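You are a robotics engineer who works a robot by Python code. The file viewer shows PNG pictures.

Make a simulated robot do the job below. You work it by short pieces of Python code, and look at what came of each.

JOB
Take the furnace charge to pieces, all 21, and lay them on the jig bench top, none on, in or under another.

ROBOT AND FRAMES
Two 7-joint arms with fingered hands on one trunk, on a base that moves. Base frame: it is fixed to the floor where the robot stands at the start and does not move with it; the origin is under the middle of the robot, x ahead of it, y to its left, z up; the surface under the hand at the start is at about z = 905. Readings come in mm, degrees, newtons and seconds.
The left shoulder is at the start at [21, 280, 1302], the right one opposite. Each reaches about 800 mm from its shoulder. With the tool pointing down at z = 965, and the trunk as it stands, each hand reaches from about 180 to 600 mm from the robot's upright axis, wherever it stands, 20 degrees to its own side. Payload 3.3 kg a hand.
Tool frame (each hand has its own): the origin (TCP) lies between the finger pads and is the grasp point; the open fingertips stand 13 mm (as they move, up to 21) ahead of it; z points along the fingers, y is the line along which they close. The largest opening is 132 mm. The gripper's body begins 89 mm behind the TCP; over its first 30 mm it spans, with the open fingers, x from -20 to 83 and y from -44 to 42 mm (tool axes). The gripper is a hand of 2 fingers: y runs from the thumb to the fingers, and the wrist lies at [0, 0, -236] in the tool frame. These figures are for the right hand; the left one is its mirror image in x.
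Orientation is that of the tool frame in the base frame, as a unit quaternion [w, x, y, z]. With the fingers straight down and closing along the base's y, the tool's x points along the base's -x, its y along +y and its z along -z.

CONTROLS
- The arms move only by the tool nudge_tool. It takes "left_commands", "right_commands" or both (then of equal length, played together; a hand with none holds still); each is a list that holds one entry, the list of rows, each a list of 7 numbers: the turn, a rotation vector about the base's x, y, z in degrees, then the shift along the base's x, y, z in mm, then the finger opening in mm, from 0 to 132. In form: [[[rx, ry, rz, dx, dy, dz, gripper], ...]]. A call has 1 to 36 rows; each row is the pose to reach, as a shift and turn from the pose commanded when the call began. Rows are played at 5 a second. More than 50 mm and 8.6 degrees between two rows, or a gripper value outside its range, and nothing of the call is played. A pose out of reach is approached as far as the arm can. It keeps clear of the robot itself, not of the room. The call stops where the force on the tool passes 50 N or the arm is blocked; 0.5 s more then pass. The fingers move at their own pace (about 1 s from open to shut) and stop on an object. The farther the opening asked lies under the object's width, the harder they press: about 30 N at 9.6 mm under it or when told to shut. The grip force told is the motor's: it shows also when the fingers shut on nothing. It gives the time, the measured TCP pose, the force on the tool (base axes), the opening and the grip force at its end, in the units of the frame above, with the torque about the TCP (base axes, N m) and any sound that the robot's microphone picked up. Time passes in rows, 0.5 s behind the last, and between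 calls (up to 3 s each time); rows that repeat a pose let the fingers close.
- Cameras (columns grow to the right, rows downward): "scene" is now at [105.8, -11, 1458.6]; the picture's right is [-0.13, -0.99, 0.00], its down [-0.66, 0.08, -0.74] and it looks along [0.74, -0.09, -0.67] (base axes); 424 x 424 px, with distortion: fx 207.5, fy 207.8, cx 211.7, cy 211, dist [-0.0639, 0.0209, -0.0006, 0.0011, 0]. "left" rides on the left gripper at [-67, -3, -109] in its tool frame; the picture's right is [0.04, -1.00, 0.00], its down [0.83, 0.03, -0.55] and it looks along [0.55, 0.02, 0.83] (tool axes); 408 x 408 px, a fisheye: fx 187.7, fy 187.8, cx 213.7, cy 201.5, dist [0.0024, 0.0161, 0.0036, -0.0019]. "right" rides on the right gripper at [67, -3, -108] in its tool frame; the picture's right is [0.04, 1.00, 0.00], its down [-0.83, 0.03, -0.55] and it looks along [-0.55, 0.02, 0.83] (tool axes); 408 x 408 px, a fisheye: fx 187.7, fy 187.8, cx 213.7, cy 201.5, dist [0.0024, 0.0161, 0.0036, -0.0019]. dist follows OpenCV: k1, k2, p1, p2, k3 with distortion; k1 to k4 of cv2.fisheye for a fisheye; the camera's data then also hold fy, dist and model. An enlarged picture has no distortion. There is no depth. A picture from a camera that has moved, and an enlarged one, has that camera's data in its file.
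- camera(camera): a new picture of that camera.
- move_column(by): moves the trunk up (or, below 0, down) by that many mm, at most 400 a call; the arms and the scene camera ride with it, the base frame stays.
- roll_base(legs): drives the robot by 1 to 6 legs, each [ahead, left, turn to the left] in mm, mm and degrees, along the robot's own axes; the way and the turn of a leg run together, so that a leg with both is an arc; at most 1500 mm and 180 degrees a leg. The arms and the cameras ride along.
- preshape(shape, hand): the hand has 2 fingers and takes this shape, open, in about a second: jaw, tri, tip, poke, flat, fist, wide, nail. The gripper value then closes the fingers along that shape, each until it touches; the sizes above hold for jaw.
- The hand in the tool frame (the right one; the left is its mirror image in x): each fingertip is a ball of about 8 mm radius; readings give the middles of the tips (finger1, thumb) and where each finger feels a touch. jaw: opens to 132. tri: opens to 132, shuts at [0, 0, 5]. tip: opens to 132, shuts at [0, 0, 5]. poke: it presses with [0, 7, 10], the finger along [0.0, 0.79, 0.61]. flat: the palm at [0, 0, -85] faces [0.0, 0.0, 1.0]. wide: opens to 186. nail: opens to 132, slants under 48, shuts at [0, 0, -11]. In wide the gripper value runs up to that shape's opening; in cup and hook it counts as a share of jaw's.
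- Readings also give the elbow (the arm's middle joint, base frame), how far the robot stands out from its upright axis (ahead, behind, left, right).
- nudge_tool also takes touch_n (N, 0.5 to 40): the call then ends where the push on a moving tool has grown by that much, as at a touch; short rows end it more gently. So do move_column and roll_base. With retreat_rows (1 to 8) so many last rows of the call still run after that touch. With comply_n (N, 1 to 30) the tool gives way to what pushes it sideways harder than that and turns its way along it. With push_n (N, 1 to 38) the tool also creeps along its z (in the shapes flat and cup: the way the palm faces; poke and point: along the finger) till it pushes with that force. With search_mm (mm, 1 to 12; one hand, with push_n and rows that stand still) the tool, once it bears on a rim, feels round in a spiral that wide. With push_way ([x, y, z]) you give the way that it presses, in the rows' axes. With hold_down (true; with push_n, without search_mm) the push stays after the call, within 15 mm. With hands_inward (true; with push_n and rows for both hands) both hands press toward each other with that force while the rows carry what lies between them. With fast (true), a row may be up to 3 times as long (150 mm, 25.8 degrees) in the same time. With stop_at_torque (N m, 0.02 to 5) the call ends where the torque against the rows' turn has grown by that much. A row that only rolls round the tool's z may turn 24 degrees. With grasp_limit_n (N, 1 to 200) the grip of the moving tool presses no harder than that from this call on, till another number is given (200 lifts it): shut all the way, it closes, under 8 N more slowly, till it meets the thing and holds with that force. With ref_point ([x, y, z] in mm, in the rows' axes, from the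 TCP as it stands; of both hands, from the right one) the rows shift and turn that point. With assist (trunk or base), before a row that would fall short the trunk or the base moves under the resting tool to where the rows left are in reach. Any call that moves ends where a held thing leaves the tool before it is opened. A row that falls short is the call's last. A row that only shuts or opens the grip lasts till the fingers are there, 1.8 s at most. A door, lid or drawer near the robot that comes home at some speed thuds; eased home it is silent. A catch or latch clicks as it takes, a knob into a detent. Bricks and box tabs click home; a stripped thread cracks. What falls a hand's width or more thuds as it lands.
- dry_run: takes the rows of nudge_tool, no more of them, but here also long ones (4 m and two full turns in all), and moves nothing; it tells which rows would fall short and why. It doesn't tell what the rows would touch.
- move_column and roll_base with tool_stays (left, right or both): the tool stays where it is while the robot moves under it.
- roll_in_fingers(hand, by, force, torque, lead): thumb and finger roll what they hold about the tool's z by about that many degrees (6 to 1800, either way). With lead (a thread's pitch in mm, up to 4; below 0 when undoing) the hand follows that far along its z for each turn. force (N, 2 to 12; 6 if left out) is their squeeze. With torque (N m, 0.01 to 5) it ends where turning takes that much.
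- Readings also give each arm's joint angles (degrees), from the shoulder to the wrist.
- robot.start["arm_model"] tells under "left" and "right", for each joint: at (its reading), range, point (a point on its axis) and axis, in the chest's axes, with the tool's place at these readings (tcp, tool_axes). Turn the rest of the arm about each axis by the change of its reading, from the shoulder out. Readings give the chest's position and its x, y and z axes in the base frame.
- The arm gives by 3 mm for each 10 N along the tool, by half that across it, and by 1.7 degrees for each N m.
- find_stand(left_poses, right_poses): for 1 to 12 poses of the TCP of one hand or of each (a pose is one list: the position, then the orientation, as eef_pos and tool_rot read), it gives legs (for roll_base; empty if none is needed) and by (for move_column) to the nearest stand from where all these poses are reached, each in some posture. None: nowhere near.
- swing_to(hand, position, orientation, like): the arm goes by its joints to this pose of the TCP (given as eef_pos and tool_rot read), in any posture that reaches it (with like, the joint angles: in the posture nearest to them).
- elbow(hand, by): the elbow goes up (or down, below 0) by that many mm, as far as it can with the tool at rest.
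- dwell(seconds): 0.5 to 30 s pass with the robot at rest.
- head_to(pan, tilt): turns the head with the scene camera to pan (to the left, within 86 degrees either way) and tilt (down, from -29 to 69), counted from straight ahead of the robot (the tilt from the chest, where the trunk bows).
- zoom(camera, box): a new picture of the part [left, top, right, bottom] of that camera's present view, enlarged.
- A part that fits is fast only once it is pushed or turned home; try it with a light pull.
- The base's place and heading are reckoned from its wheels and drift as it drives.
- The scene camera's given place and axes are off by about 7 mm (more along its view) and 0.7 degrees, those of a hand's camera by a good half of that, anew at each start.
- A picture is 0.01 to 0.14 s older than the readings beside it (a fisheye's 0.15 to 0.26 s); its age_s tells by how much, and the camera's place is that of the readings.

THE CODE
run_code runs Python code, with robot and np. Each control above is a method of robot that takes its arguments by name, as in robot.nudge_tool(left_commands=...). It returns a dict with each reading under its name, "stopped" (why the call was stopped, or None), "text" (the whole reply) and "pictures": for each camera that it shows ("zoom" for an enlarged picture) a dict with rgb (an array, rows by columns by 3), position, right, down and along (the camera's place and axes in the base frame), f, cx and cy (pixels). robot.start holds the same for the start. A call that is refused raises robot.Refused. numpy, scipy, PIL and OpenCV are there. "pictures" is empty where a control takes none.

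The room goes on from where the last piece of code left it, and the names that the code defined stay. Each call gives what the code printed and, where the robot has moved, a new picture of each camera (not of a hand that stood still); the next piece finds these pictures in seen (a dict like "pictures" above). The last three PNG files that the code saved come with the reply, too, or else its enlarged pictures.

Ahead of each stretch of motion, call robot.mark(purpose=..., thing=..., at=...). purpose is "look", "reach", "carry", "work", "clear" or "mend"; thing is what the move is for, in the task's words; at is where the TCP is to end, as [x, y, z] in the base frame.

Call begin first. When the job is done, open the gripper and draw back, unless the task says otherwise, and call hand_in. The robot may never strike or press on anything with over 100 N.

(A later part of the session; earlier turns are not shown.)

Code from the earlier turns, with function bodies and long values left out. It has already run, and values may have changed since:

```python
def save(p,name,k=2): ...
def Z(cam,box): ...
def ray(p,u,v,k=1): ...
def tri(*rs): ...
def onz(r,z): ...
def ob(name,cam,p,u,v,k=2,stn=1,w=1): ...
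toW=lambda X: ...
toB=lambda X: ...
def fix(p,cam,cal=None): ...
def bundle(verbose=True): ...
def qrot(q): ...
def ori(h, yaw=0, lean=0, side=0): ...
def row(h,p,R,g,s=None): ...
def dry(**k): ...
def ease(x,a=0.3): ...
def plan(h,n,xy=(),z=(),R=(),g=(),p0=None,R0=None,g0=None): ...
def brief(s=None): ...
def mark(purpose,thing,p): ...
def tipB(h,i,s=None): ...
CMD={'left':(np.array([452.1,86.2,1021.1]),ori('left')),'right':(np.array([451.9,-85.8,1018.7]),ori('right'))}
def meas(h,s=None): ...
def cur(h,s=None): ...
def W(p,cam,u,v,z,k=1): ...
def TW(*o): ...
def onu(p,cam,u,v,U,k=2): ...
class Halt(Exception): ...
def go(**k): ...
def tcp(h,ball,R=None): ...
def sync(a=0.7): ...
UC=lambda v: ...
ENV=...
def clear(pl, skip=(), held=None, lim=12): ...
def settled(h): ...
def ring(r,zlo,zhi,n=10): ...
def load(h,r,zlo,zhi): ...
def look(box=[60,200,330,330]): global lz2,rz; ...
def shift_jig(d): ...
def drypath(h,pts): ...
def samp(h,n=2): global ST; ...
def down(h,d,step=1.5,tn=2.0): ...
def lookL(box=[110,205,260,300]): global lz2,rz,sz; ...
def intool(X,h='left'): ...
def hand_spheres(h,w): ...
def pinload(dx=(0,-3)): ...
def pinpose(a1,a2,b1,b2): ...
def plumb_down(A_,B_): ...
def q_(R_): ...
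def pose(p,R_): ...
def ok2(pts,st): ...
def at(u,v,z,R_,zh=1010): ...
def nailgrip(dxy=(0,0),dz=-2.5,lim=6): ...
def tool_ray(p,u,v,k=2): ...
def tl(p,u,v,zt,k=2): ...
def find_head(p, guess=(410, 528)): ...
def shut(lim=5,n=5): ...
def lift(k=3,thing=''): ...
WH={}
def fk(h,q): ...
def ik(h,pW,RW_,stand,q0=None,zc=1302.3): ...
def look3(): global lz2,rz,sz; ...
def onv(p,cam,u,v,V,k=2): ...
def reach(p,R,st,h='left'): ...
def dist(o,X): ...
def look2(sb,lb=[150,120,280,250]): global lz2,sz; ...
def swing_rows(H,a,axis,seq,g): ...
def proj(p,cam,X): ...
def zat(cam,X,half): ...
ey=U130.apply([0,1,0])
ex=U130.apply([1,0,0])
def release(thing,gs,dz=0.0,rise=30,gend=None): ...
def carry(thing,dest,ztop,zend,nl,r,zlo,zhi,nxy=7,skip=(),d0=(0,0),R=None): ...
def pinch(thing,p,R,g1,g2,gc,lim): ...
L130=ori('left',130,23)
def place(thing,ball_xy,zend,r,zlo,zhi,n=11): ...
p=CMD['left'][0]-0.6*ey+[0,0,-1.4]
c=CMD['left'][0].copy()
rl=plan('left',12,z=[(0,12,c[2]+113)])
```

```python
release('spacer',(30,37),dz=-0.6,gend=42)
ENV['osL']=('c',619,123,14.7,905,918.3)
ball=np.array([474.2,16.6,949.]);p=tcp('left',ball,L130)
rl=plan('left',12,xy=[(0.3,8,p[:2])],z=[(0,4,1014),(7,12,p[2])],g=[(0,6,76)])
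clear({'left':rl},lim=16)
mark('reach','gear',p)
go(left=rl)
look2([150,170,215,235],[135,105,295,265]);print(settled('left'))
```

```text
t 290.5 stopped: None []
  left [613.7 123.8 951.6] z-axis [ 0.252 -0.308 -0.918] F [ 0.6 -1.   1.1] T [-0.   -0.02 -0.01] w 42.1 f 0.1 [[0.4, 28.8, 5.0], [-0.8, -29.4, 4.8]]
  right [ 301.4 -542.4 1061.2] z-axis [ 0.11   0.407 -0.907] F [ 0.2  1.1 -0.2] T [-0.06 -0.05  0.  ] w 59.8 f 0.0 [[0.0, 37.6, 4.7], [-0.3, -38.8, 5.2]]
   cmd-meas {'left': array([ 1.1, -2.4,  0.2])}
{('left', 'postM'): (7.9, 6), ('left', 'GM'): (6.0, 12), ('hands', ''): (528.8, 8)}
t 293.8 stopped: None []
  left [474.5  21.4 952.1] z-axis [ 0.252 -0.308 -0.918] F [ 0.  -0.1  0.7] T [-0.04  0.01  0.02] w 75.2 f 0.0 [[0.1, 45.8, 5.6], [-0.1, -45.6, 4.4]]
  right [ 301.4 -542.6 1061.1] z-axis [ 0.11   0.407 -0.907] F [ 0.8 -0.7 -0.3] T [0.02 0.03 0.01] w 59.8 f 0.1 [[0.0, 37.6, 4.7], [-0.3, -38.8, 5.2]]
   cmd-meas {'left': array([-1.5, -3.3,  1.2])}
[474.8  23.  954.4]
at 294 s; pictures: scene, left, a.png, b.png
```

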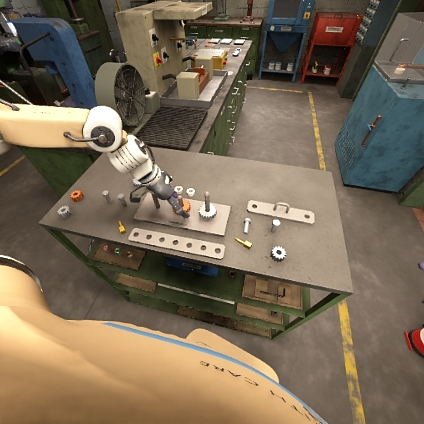

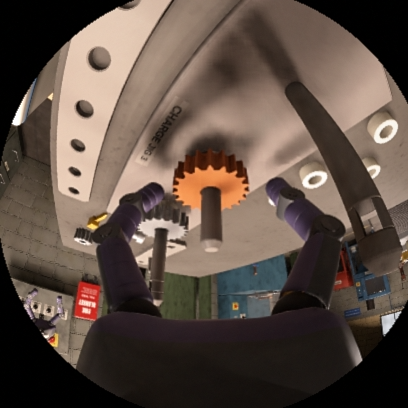

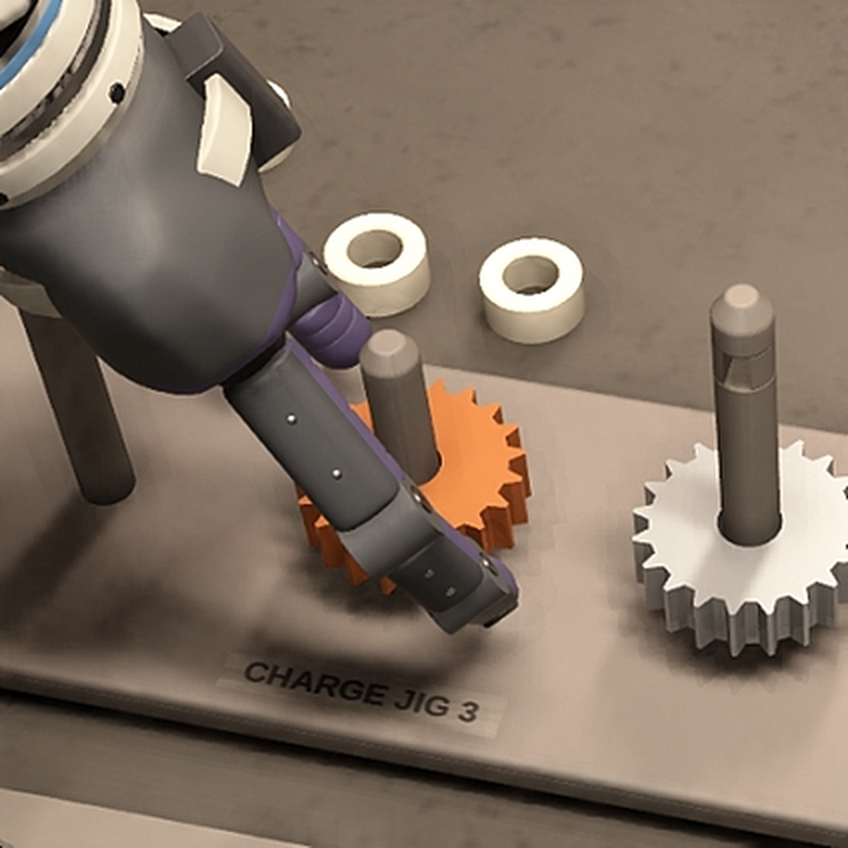

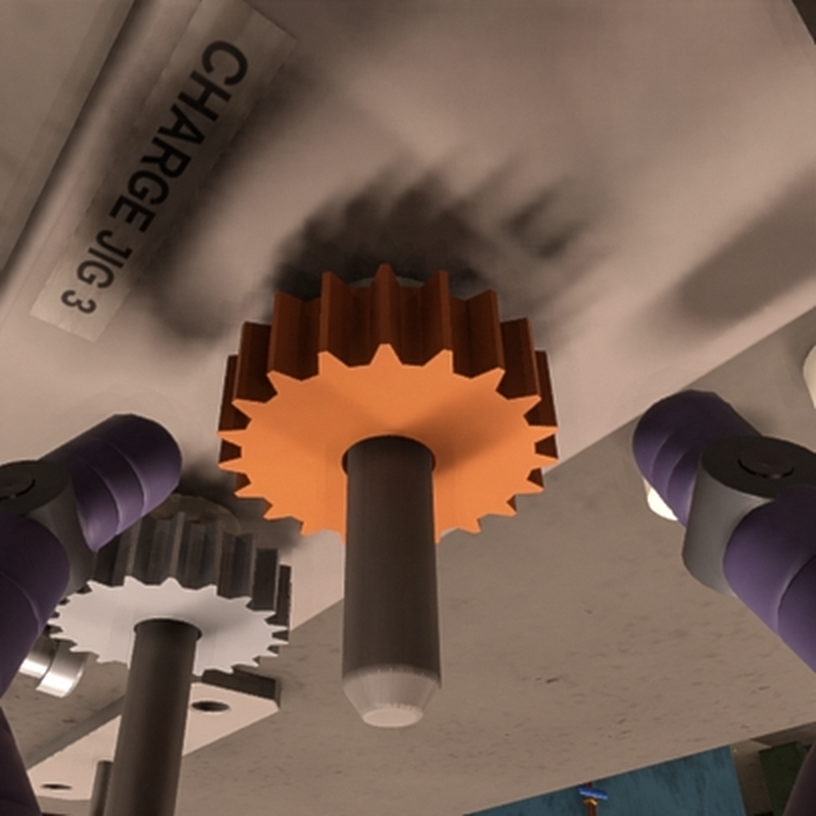

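```python
p=CMD['left'][0]+2.6*ey+0.9*ex+[0,0,-4.8]
ok=pinch('gear',p,L130,68,62,44,10)
lz=Z('left',[135,105,295,265]);save(lz,'c.png',2);print(settled('left'))
if ok:
    ENV.pop('GM',None);WH['left']=54
    carry('gear',tcp('left',[590,-47,0],L130)[:2],1018,920.8,8,29.5,-9,7.5,nxy=8)
look2([170,155,235,220],[135,105,295,265]);print(settled('left'))
```

```text
t 295.7 stopped: None []
  left [472.2  18.2 948.7] z-axis [ 0.252 -0.308 -0.918] F [-1.   0.3 -0.2] T [-0.04 -0.   -0.01] w 49.2 f 9.9 [[0.2, 32.7, 4.9], [-0.8, -34.5, 4.4]]
  right [ 301.3 -542.6 1061.1] z-axis [ 0.11   0.407 -0.907] F [-0.7  0.1 -0.1] T [-0.03 -0.01  0.02] w 59.8 f 0.0 [[0.0, 37.6, 4.7], [-0.3, -38.8, 5.2]]
   ['left_mean force: [0.21, 0.12, -0.32]', 'left_touch: [[-1.0, 26.8, 4.5], [-1.5, -27.3, 4.2]]', 'right_mean force: [-0.42, 0.0, -0.12]']
   cmd-meas {'left': array([-0.6, -2.5, -0.2])}
grip ok True
[473.7  19.4 950.1]
{('left', 'bench'): (2.4, 19), ('left-load', 'bench'): (2.2, 19), ('left-load', 'sM'): (5.8, 1), ('hands', ''): (507.9, 14)}
t 299.8 stopped: None []
  left [590.8 -44.1 919.4] z-axis [ 0.252 -0.308 -0.918] F [-0.2 -0.1 -1.8] T [-0.03  0.02  0.01] w 49.1 f 10.5 [[0.2, 32.7, 4.9], [0.0, -33.2, 4.1]]
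  right [ 301.3 -543.  1061.1] z-axis [ 0.11   0.407 -0.907] F [-0.3  1.  -0.6] T [-0.02  0.01  0.  ] w 59.8 f 0.1 [[0.0, 37.6, 4.7], [-0.3, -38.8, 5.2]]
   ['left_touch: [[-0.8, 26.4, 6.0], [-1.1, -28.5, 4.5]]']
   cmd-meas {'left': array([-2. , -1.5,  1.4])}
[592.  -42.6 920.7]
at 300 s; pictures: scene, left, c.png, a.png, b.png
```

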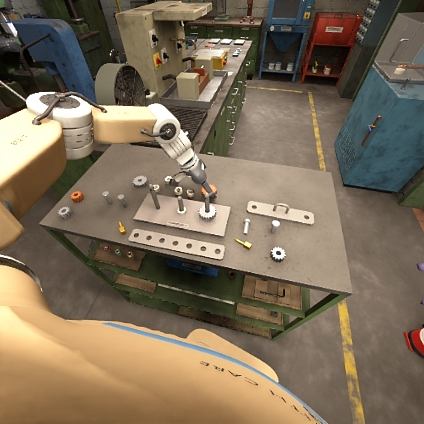

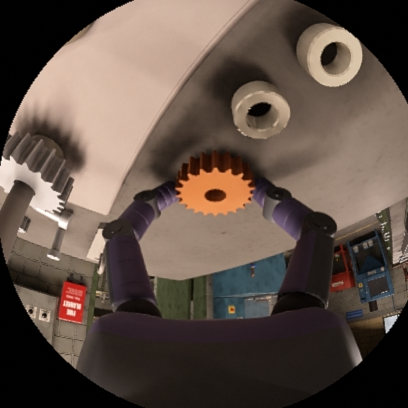

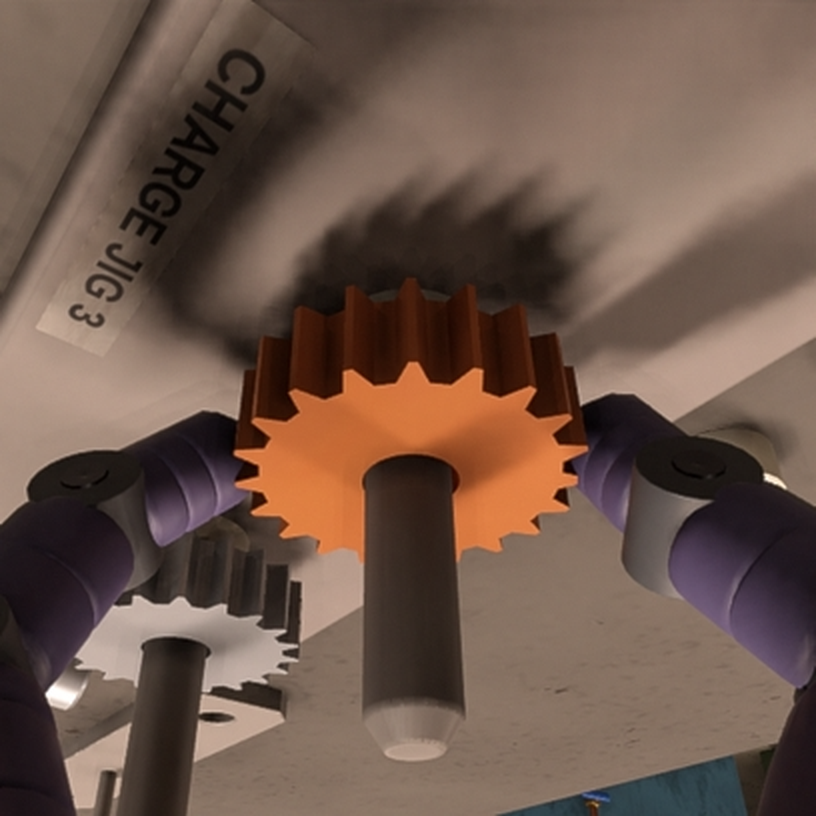

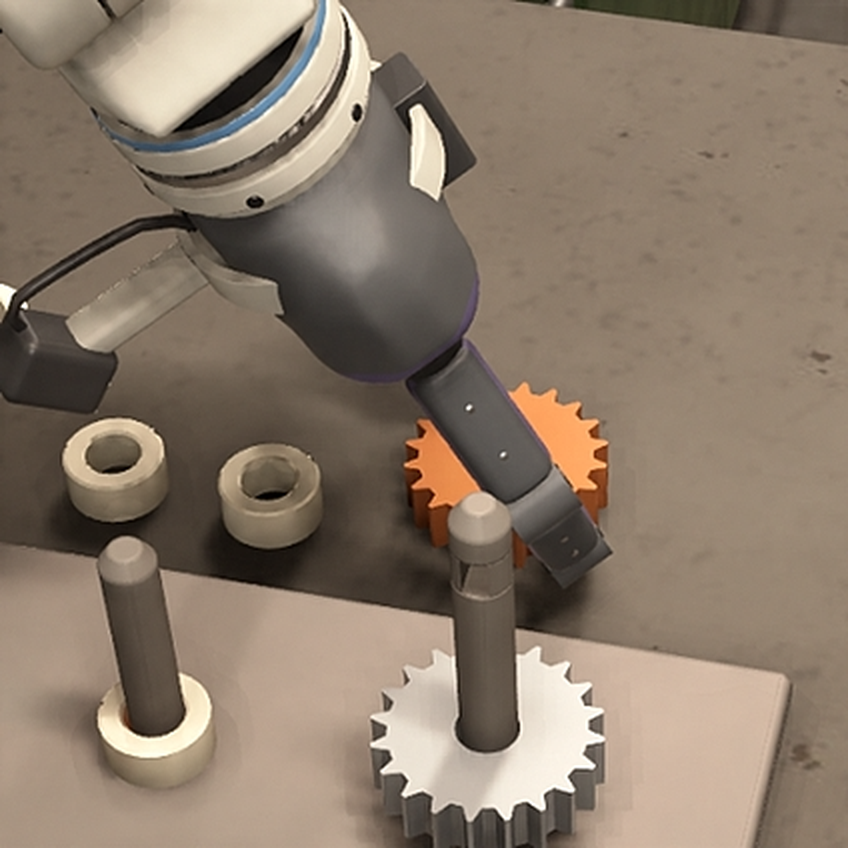

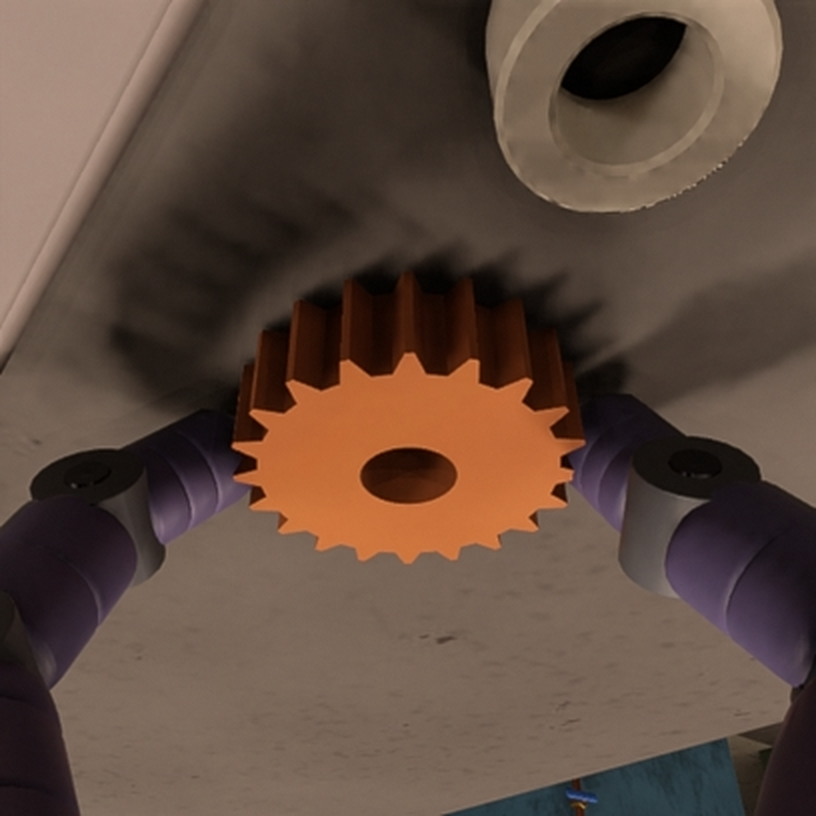

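```python
release('gear',(54,60,67),dz=0.4,gend=69,rise=34)
ENV['oGM']=('c',593,-44,29.5,905,922)
ball=np.array([473.2,-69.6,949.]);p=tcp('left',ball,L130)
rl=plan('left',10,xy=[(0,5,(508,-102)),(3.5,7.5,p[:2])],z=[(0,3,982),(6,10,p[2])],g=[(0,4,76)])
clear({'left':rl},lim=16)
go(left=rl,only_check=True)
```

```text
t 302.4 stopped: None []
  left [591.1 -44.2 953.6] z-axis [ 0.252 -0.308 -0.918] F [0.2 0.1 0. ] T [ 0.01 -0.03  0.01] w 68.4 f 0.0 [[0.3, 42.6, 4.6], [-0.4, -42.4, 5.3]]
  right [ 299.3 -543.3 1060.4] z-axis [ 0.112  0.408 -0.906] F [-0.2 -0.2 -0.6] T [-0.   -0.02  0.01] w 59.8 f 0.1 [[0.0, 37.6, 4.7], [-0.3, -38.8, 5.2]]
   cmd-meas {'left': array([-2.3, -1.4,  0.8])}
{('left', 'postR'): (11.2, 3), ('left', 'GR'): (5.8, 10), ('hands', ''): (430.6, 5)}
left max step 29.07220804119176 0.0
['every row is in reach', 'left fingertips at the last pose, as now bent (base frame): [[556.0, -7.0, 948.0], [634.0, 27.0, 948.0]]']
at 302 s; pictures: scene, left
```

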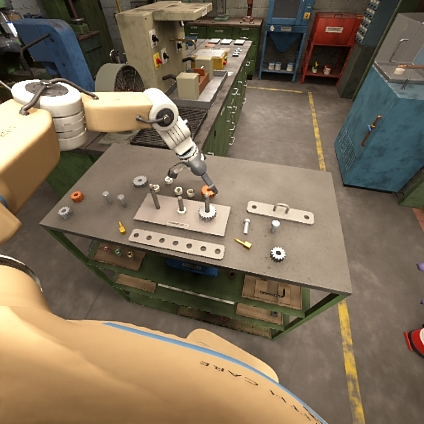

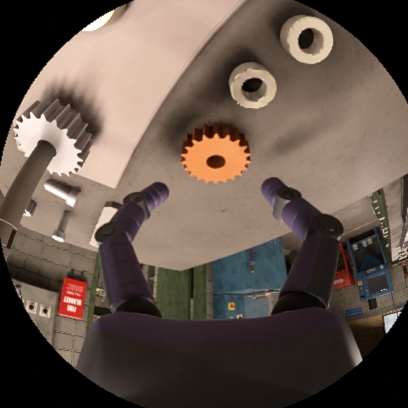

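```python
mark('reach','gear',p)
go(left=rl)
look2([175,175,240,240],[135,105,295,265]);print(settled('left'))
```

```text
t 304.7 stopped: None []
  left [472.6 -67.2 954.2] z-axis [ 0.25  -0.307 -0.918] F [0.4 0.1 0.9] T [0.   0.   0.01] w 75.7 f 0.0 [[-0.3, 45.3, 4.5], [-1.1, -45.5, 5.2]]
  right [ 299.3 -543.1 1060.4] z-axis [ 0.11   0.407 -0.907] F [-0.6 -0.6  0.8] T [0.02 0.01 0.02] w 59.8 f 0.1 [[0.0, 37.6, 4.7], [-0.3, -38.8, 5.2]]
   cmd-meas {'left': array([-0.6, -1. , -0.9])}
[472.6 -64.4 953.2]
at 305 s; pictures: scene, left, a.png, b.png
```

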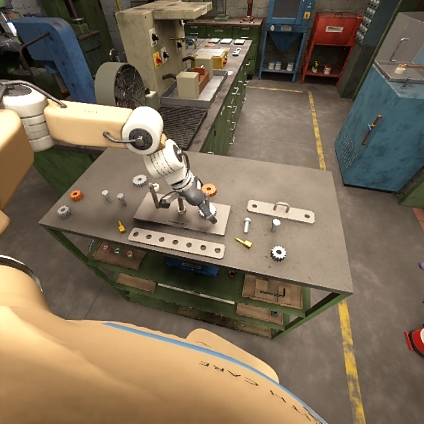

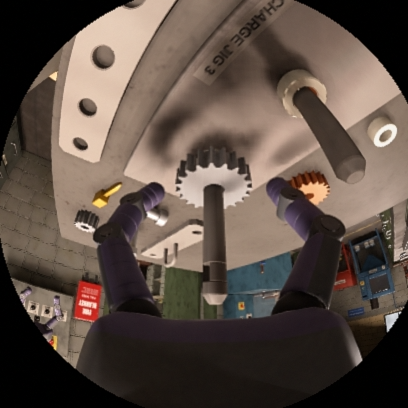

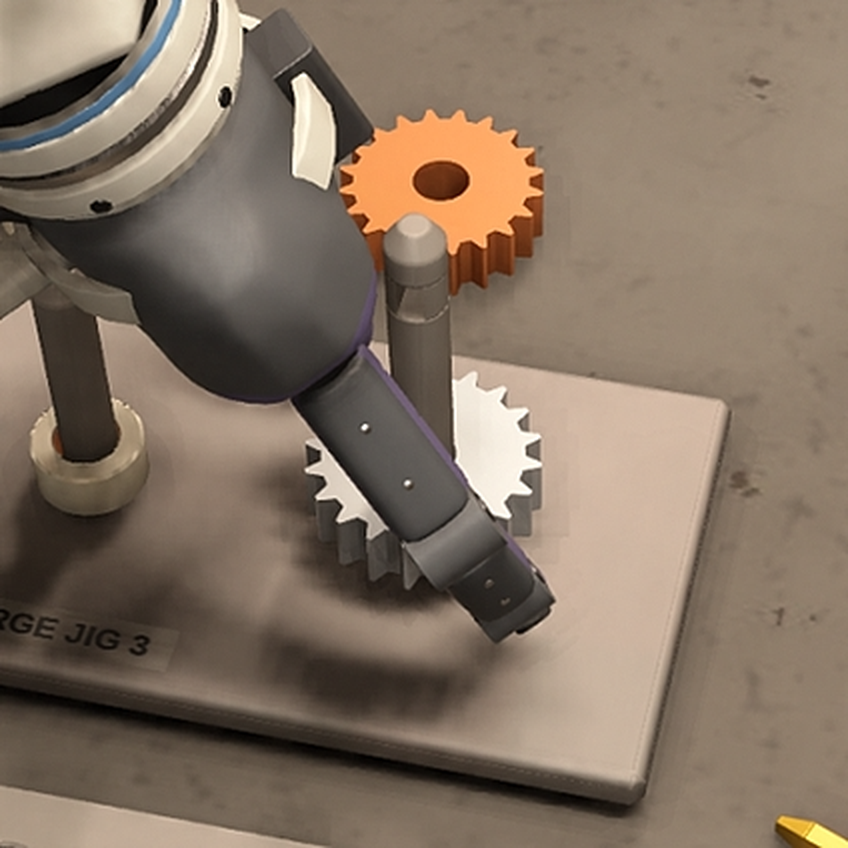

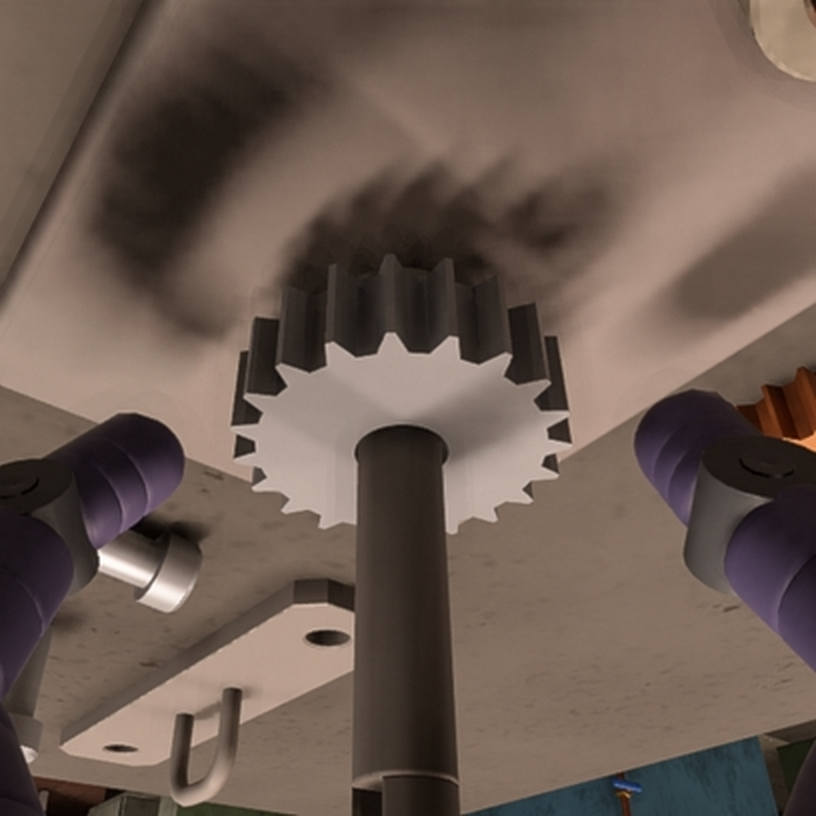

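```python
p=CMD['left'][0]+0.5*ey-1.6*ex+[0,0,-5.3]
ok=pinch('gear',p,L130,68,62,44,10)
lz=Z('left',[135,105,295,265]);save(lz,'c.png',2);print(settled('left'))
if ok:
    ENV.pop('GR',None);WH['left']=54
    c=CMD['left'][0].copy();rl=plan('left',10,z=[(0,10,c[2]+101)])
    mark('carry','gear',rl[-1][0]);s=go(left=rl)
look2([170,145,245,220],[135,105,295,265]);print(settled('left'))
```

```text
t 306.6 stopped: None []
  left [471.4 -66.1 947.8] z-axis [ 0.25  -0.307 -0.918] F [ 0.1 -0.3  0.3] T [ 0.03 -0.04  0.  ] w 48.8 f 9.5 [[0.2, 31.8, 5.5], [-0.7, -33.3, 5.5]]
  right [ 299.5 -543.1 1060.5] z-axis [ 0.11   0.407 -0.907] F [ 0.1 -0.3 -0.1] T [0.   0.03 0.  ] w 59.8 f 0.1 [[0.0, 37.6, 4.7], [-0.3, -38.8, 5.2]]
   ['left_mean force: [-0.36, 0.13, -0.13]', 'left_touch: [[1.3, 27.6, 4.7], [-1.5, -26.8, 3.1]]', 'right_mean force: [-0.01, 0.17, -0.03]']
   cmd-meas {'left': array([-0.8, -1.2,  0.2])}
grip ok False
[471.5 -63.3 948.9]
[471.5 -63.3 948.9]
at 307 s; pictures: scene, left, c.png, a.png, b.png
```

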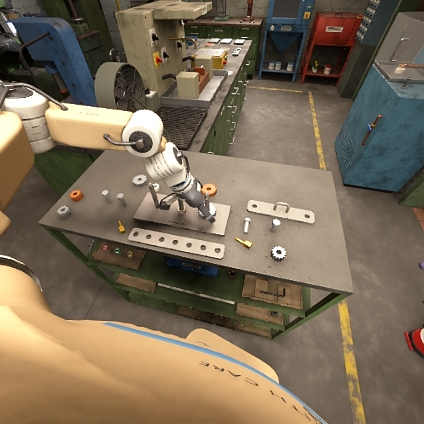

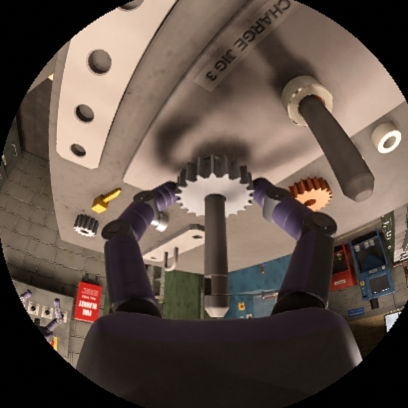

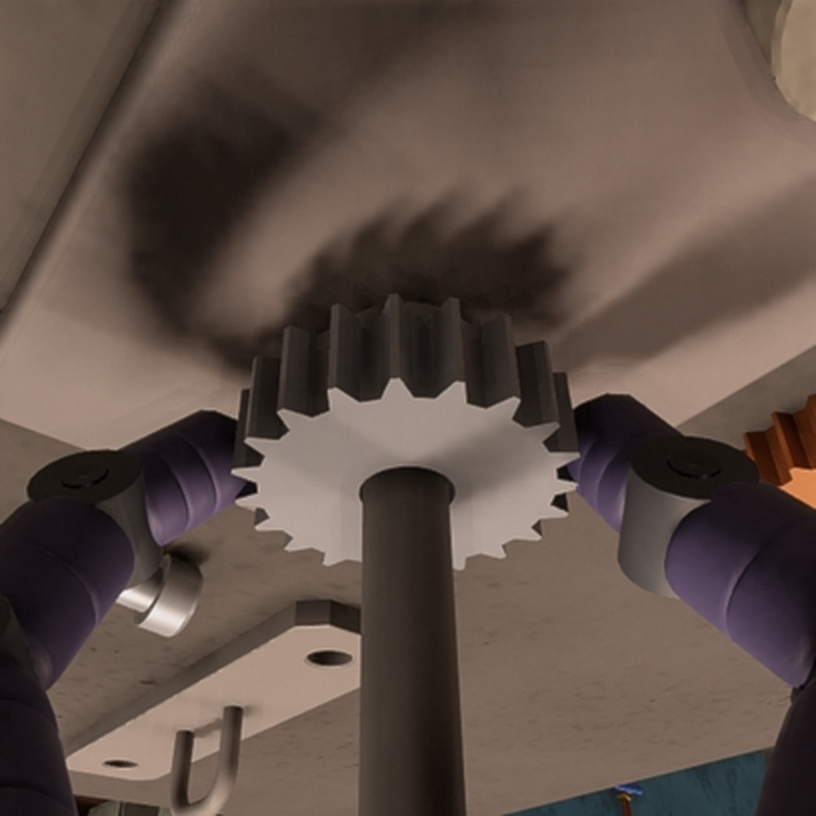

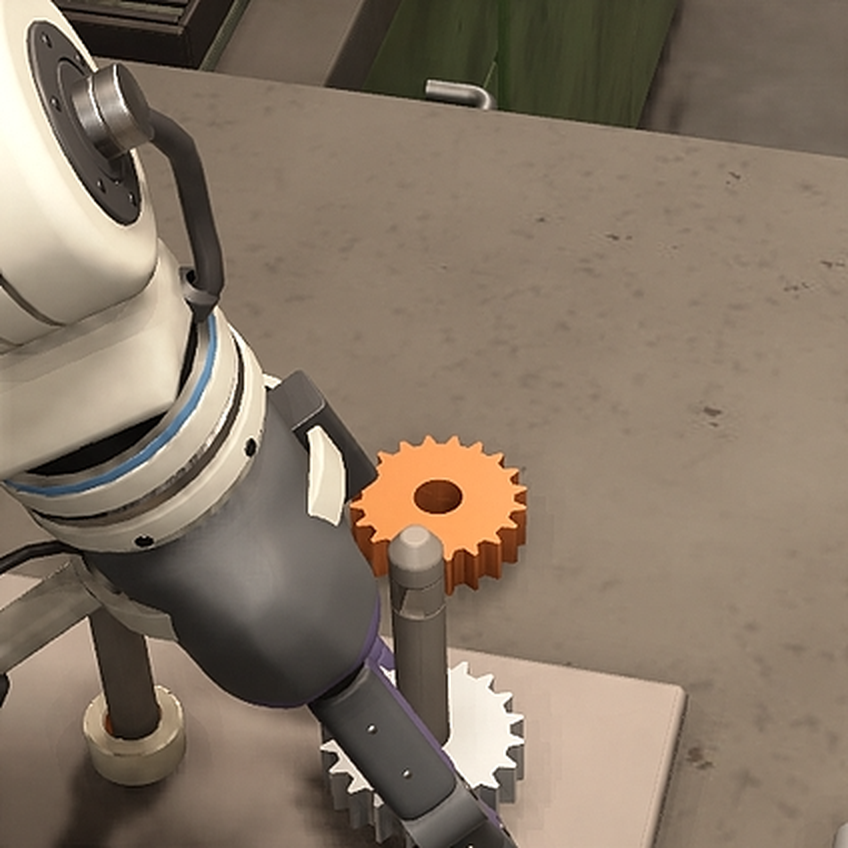

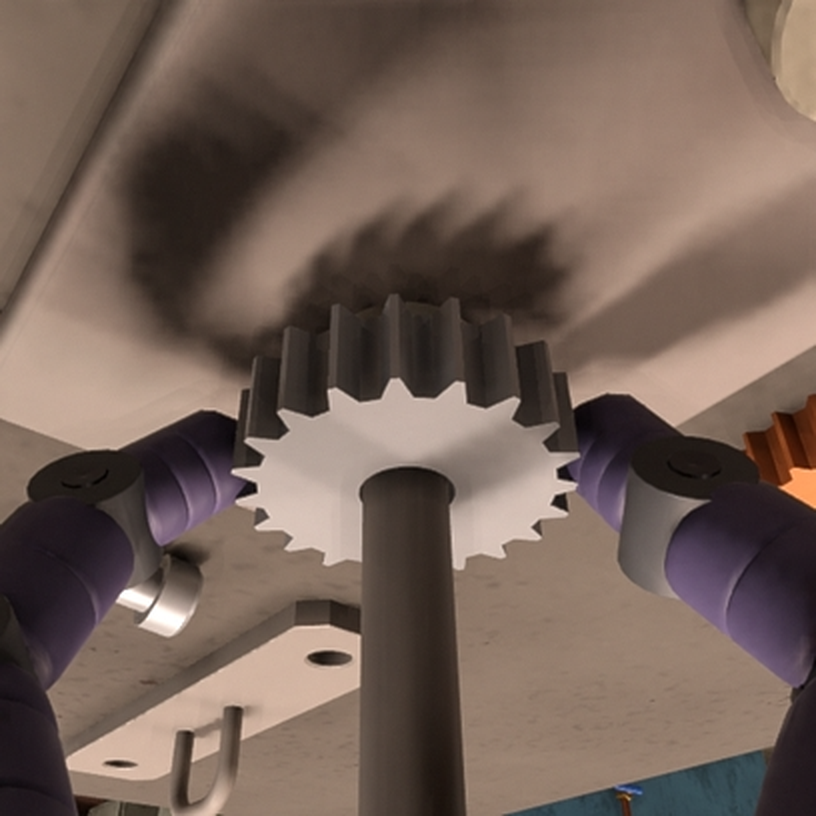

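```python
s3=Z('scene',[235,185,325,235]);save(s3,'c.png',2)
ENV.pop('GR',None);WH['left']=54
s=carry('gear',tcp('left',[595,-122,0],L130)[:2],1049,920.6,10,29.5,-7,9.5,nxy=8)
look2([200,160,265,225],[135,105,295,265]);print(settled('left'))
```

```text
{('left', 'bench'): (2.2, 21), ('left-load', 'bench'): (4.0, 21), ('hands', ''): (437.9, 15)}
t 311.9 stopped: None []
  left [ 594.3 -119.7  919.6] z-axis [ 0.253 -0.306 -0.918] F [ 0.8 -0.2  2.2] T [ 0.06 -0.03 -0.03] w 48.7 f 9.7 [[0.2, 31.8, 5.5], [-0.7, -33.3, 5.5]]
  right [ 299.1 -543.7 1060.2] z-axis [ 0.109  0.408 -0.906] F [ 0.1 -0.2  0. ] T [ 0.    0.   -0.02] w 59.8 f 0.1 [[0.0, 37.6, 4.7], [-0.3, -38.8, 5.2]]
   ['left_touch: [[0.1, 26.9, 6.2], [-3.0, -29.8, 6.8]]']
   cmd-meas {'left': array([-0.5, -0.8,  1. ])}
[ 596.  -118.9  919.7]
at 312 s; pictures: scene, left, c.png, a.png, b.png
```

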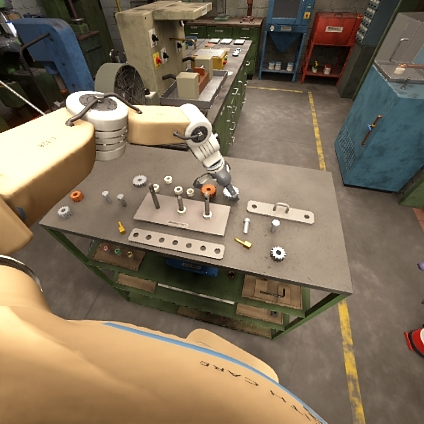

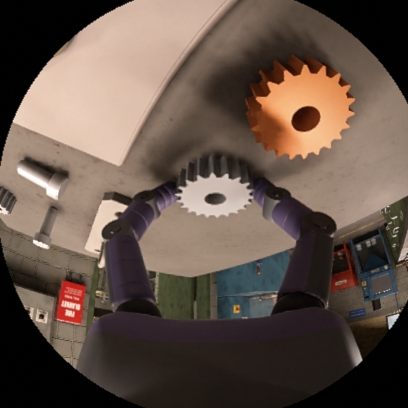

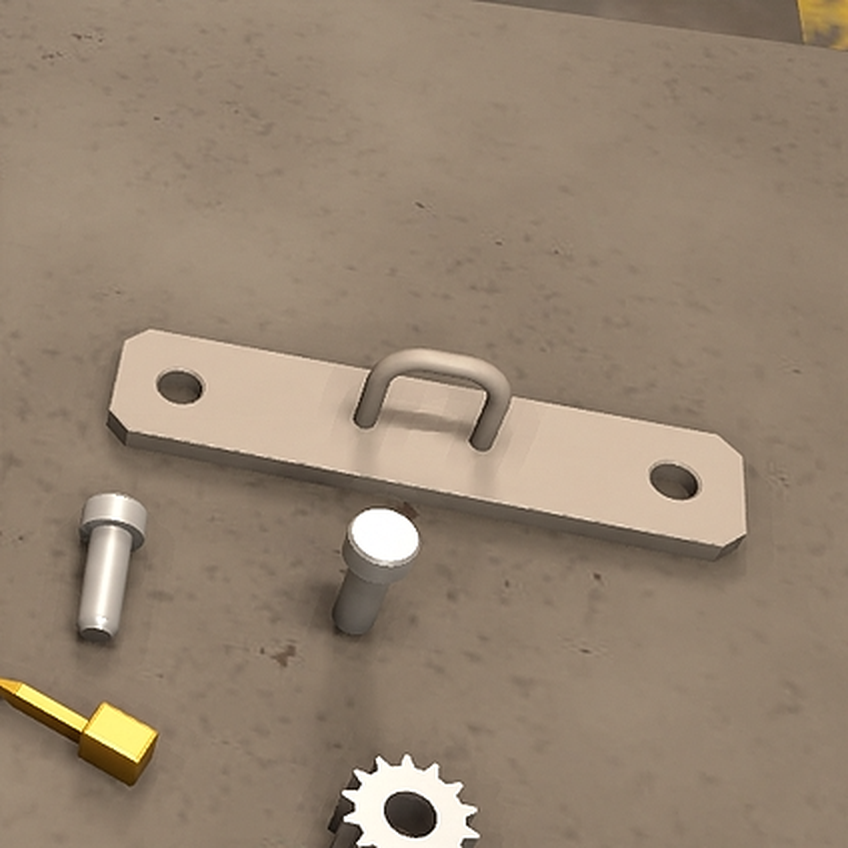

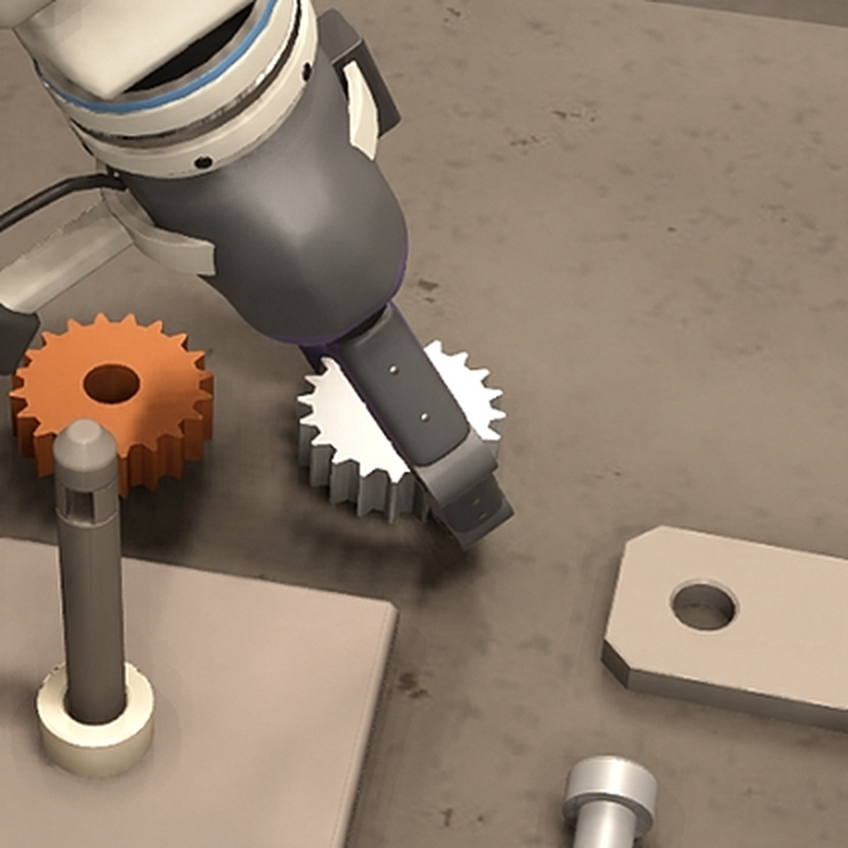

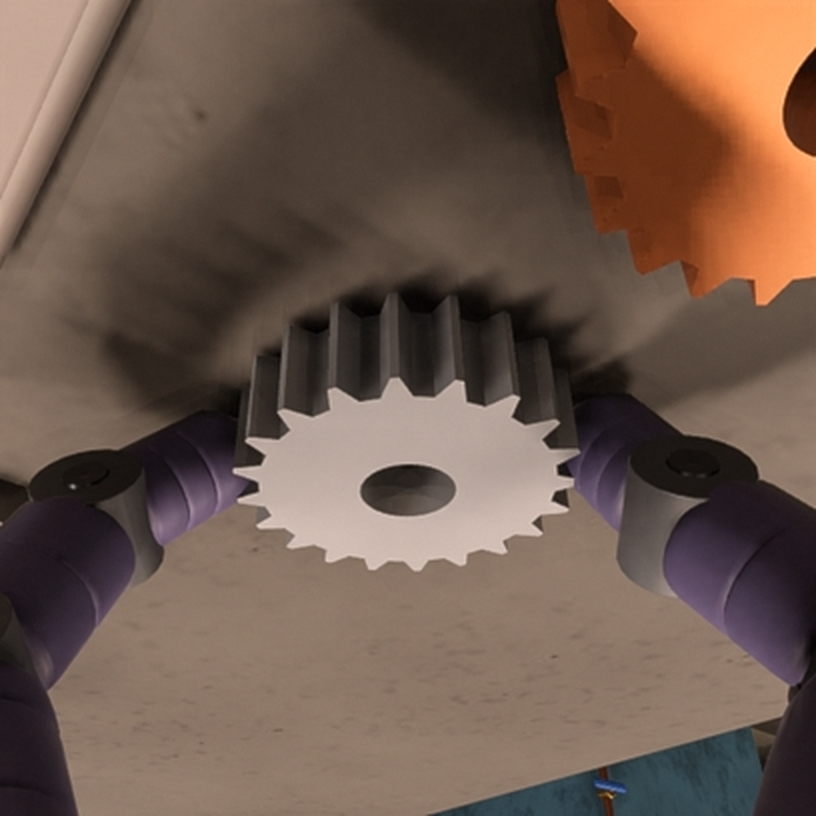

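```python
release('gear',(54,60,67),dz=-0.8,gend=68,rise=34)
ENV['oGR']=('c',597,-120,29.5,905,922)
ball=np.array([472.3,-69.0,937.3]);p=tcp('left',ball,L130)
rl=plan('left',11,xy=[(0.3,5,(505,-102)),(3.3,7.5,p[:2])],z=[(0,3,990),(6,11,p[2])],g=[(5,10,46)])
clear({'left':rl},lim=16)
go(left=rl,only_check=True)
```

```text
t 314.5 stopped: None []
  left [ 594.6 -120.2  953.1] z-axis [ 0.25  -0.308 -0.918] F [-0.3  0.1 -0.2] T [-0.01  0.01 -0.01] w 66.7 f 0.1 [[0.0, 41.2, 5.4], [0.2, -43.1, 4.8]]
  right [ 299.3 -543.7 1060.3] z-axis [ 0.112  0.408 -0.906] F [ 0.1 -0.3 -0.1] T [ 0.02  0.01 -0.01] w 59.8 f 0.1 [[0.0, 37.6, 4.7], [-0.3, -38.8, 5.2]]
   cmd-meas {'left': array([-0.8, -0.4,  2.3])}
{('left', 'base'): (6.2, 11), ('left', 'postR'): (13.0, 11), ('left', 'sR'): (5.9, 11), ('hands', ''): (425.0, 4)}
left max step 29.032489902234115 0.0
['every row is in reach', 'left fingertips at the last pose, as now bent (base frame): [[555.0, -6.0, 937.0], [632.0, 28.0, 936.0]]']
at 314 s; pictures: scene, left
```

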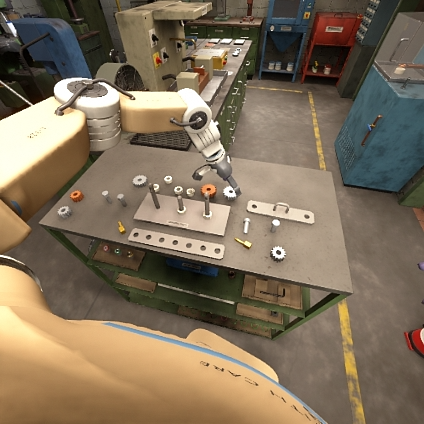

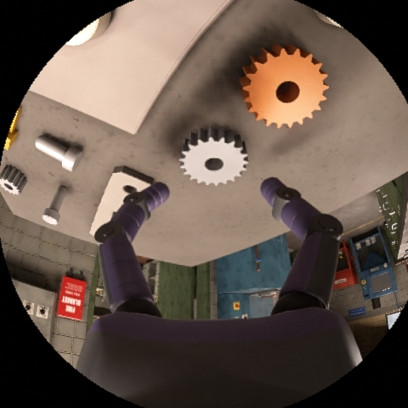

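```python
mark('reach','spacer',p)
go(left=rl)
rz=zat('right',[474,-68,935],17);save(rz,'c.png',2)
look2([180,185,234,239]);print(settled('left'))
```

```text
t 317.7 stopped: None []
  left [472.8 -64.1 942. ] z-axis [ 0.25  -0.308 -0.918] F [-0.2 -0.7  0.4] T [-0.02 -0.02  0.02] w 45.6 f 0.2 [[0.8, 30.7, 5.1], [0.4, -31.3, 5.1]]
  right [ 299.4 -543.3 1060.4] z-axis [ 0.112  0.408 -0.906] F [ 0.7  0.5 -0.3] T [-0.03  0.   -0.01] w 59.8 f 0.1 [[0.0, 37.6, 4.7], [-0.3, -38.8, 5.2]]
   cmd-meas {'left': array([-1.7, -3.5, -0.4])}
[473.9 -63.1 941.8]
at 318 s; pictures: scene, left, c.png, a.png, b.png
```

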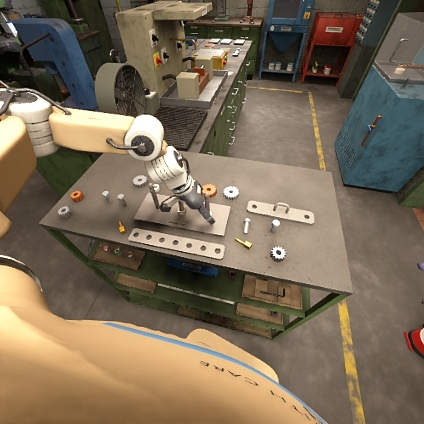

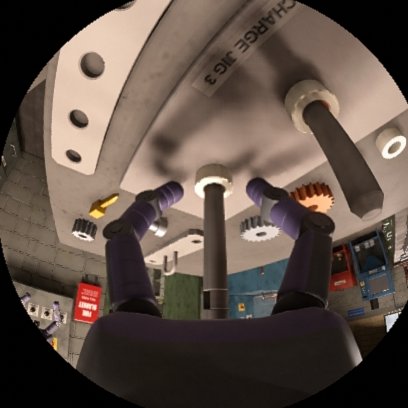

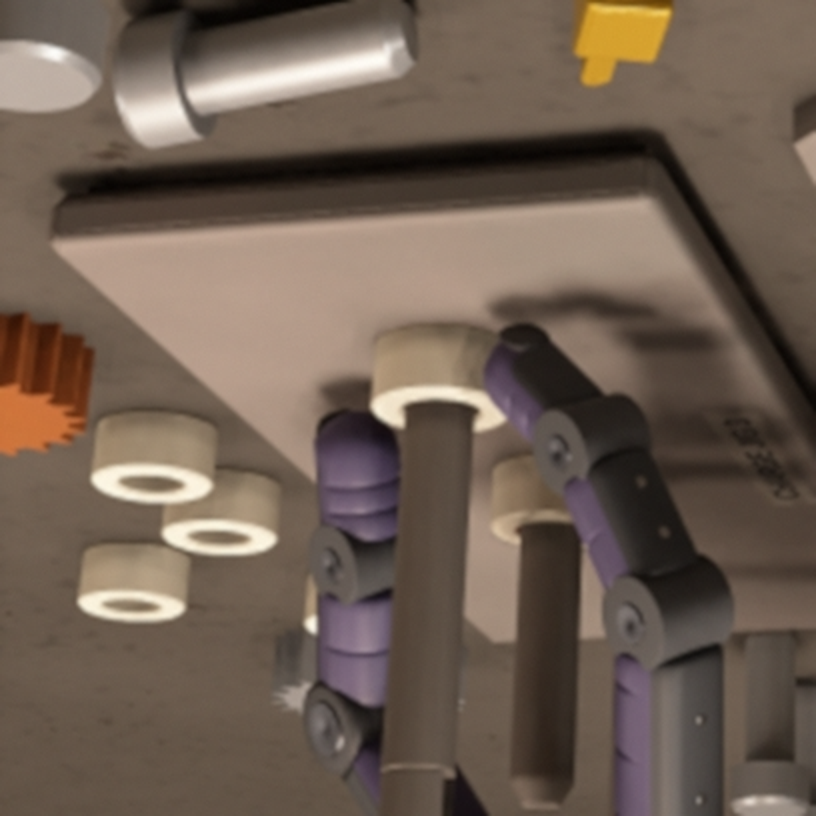

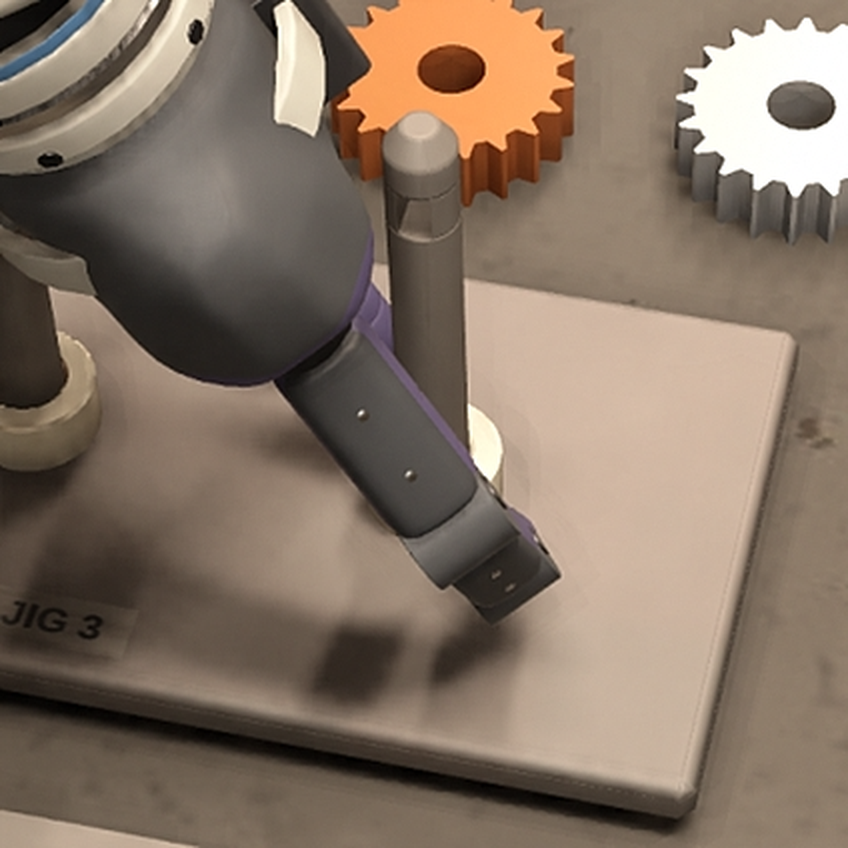

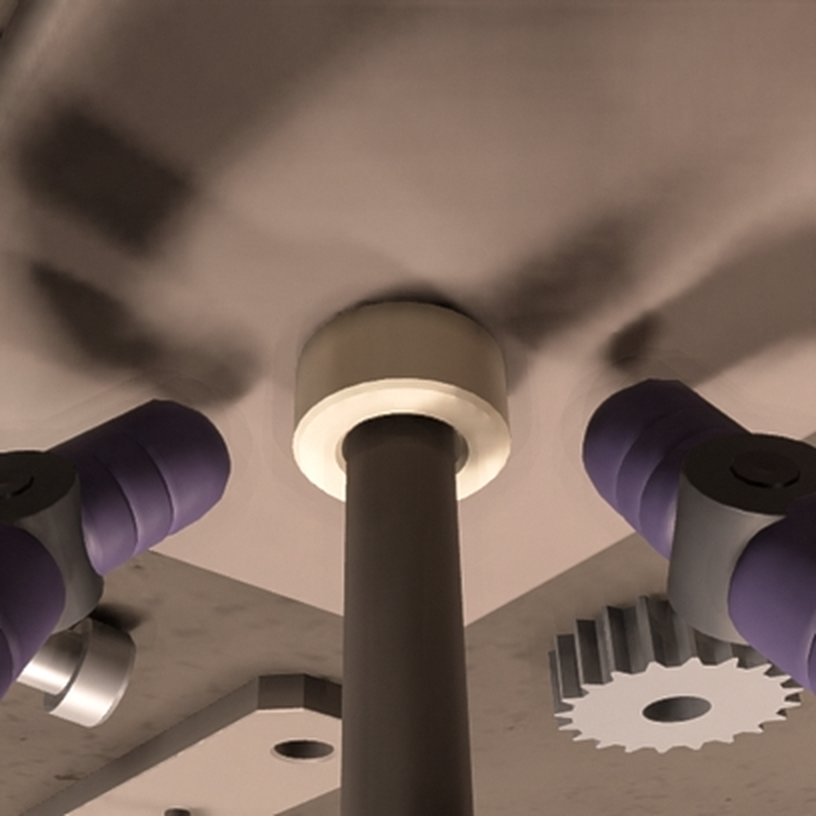

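```python
print(onv(rz,'right',527,324,-87),onv(rz,'right',437,323,-82.3),onv(rz,'right',436,387,-82.3),onv(rz,'right',340,410,-44))
p=CMD['left'][0]+0.5*ey-0.6*ex+[0,0,-4.1]
ok=pinch('spacer',p,L130,40,35,22,3)
look2([180,185,234,239]);print(settled('left'))
```

```text
[448.2 -87.  926.1] [468.1 -82.3 922.8] [467.6 -82.3 935.8] [501.3 -44.  926.1]
t 319.5 stopped: None []
  left [470.7 -64.9 936.6] z-axis [ 0.25  -0.308 -0.918] F [ 0.8 -0.3  0.1] T [-0.03 -0.05  0.01] w 25.5 f 2.8 [[-0.7, 20.2, 4.7], [-1.1, -21.5, 4.3]]
  right [ 299.4 -543.2 1060.4] z-axis [ 0.11   0.407 -0.907] F [ 0.2 -0.3  0.2] T [0.01 0.   0.01] w 59.8 f 0.1 [[0.0, 37.6, 4.7], [-0.3, -38.8, 5.2]]
   ['left_mean force: [-0.06, -0.16, -0.17]', 'left_touch: [[1.2, 14.4, 5.2], [-1.2, -14.4, 4.3]]', 'right_mean force: [0.06, -0.13, -0.15]']
   cmd-meas {'left': array([-0.3, -2.5,  0.9])}
grip ok True
[473.7 -64.5 937.6]
at 320 s; pictures: scene, left, a.png, b.png
```

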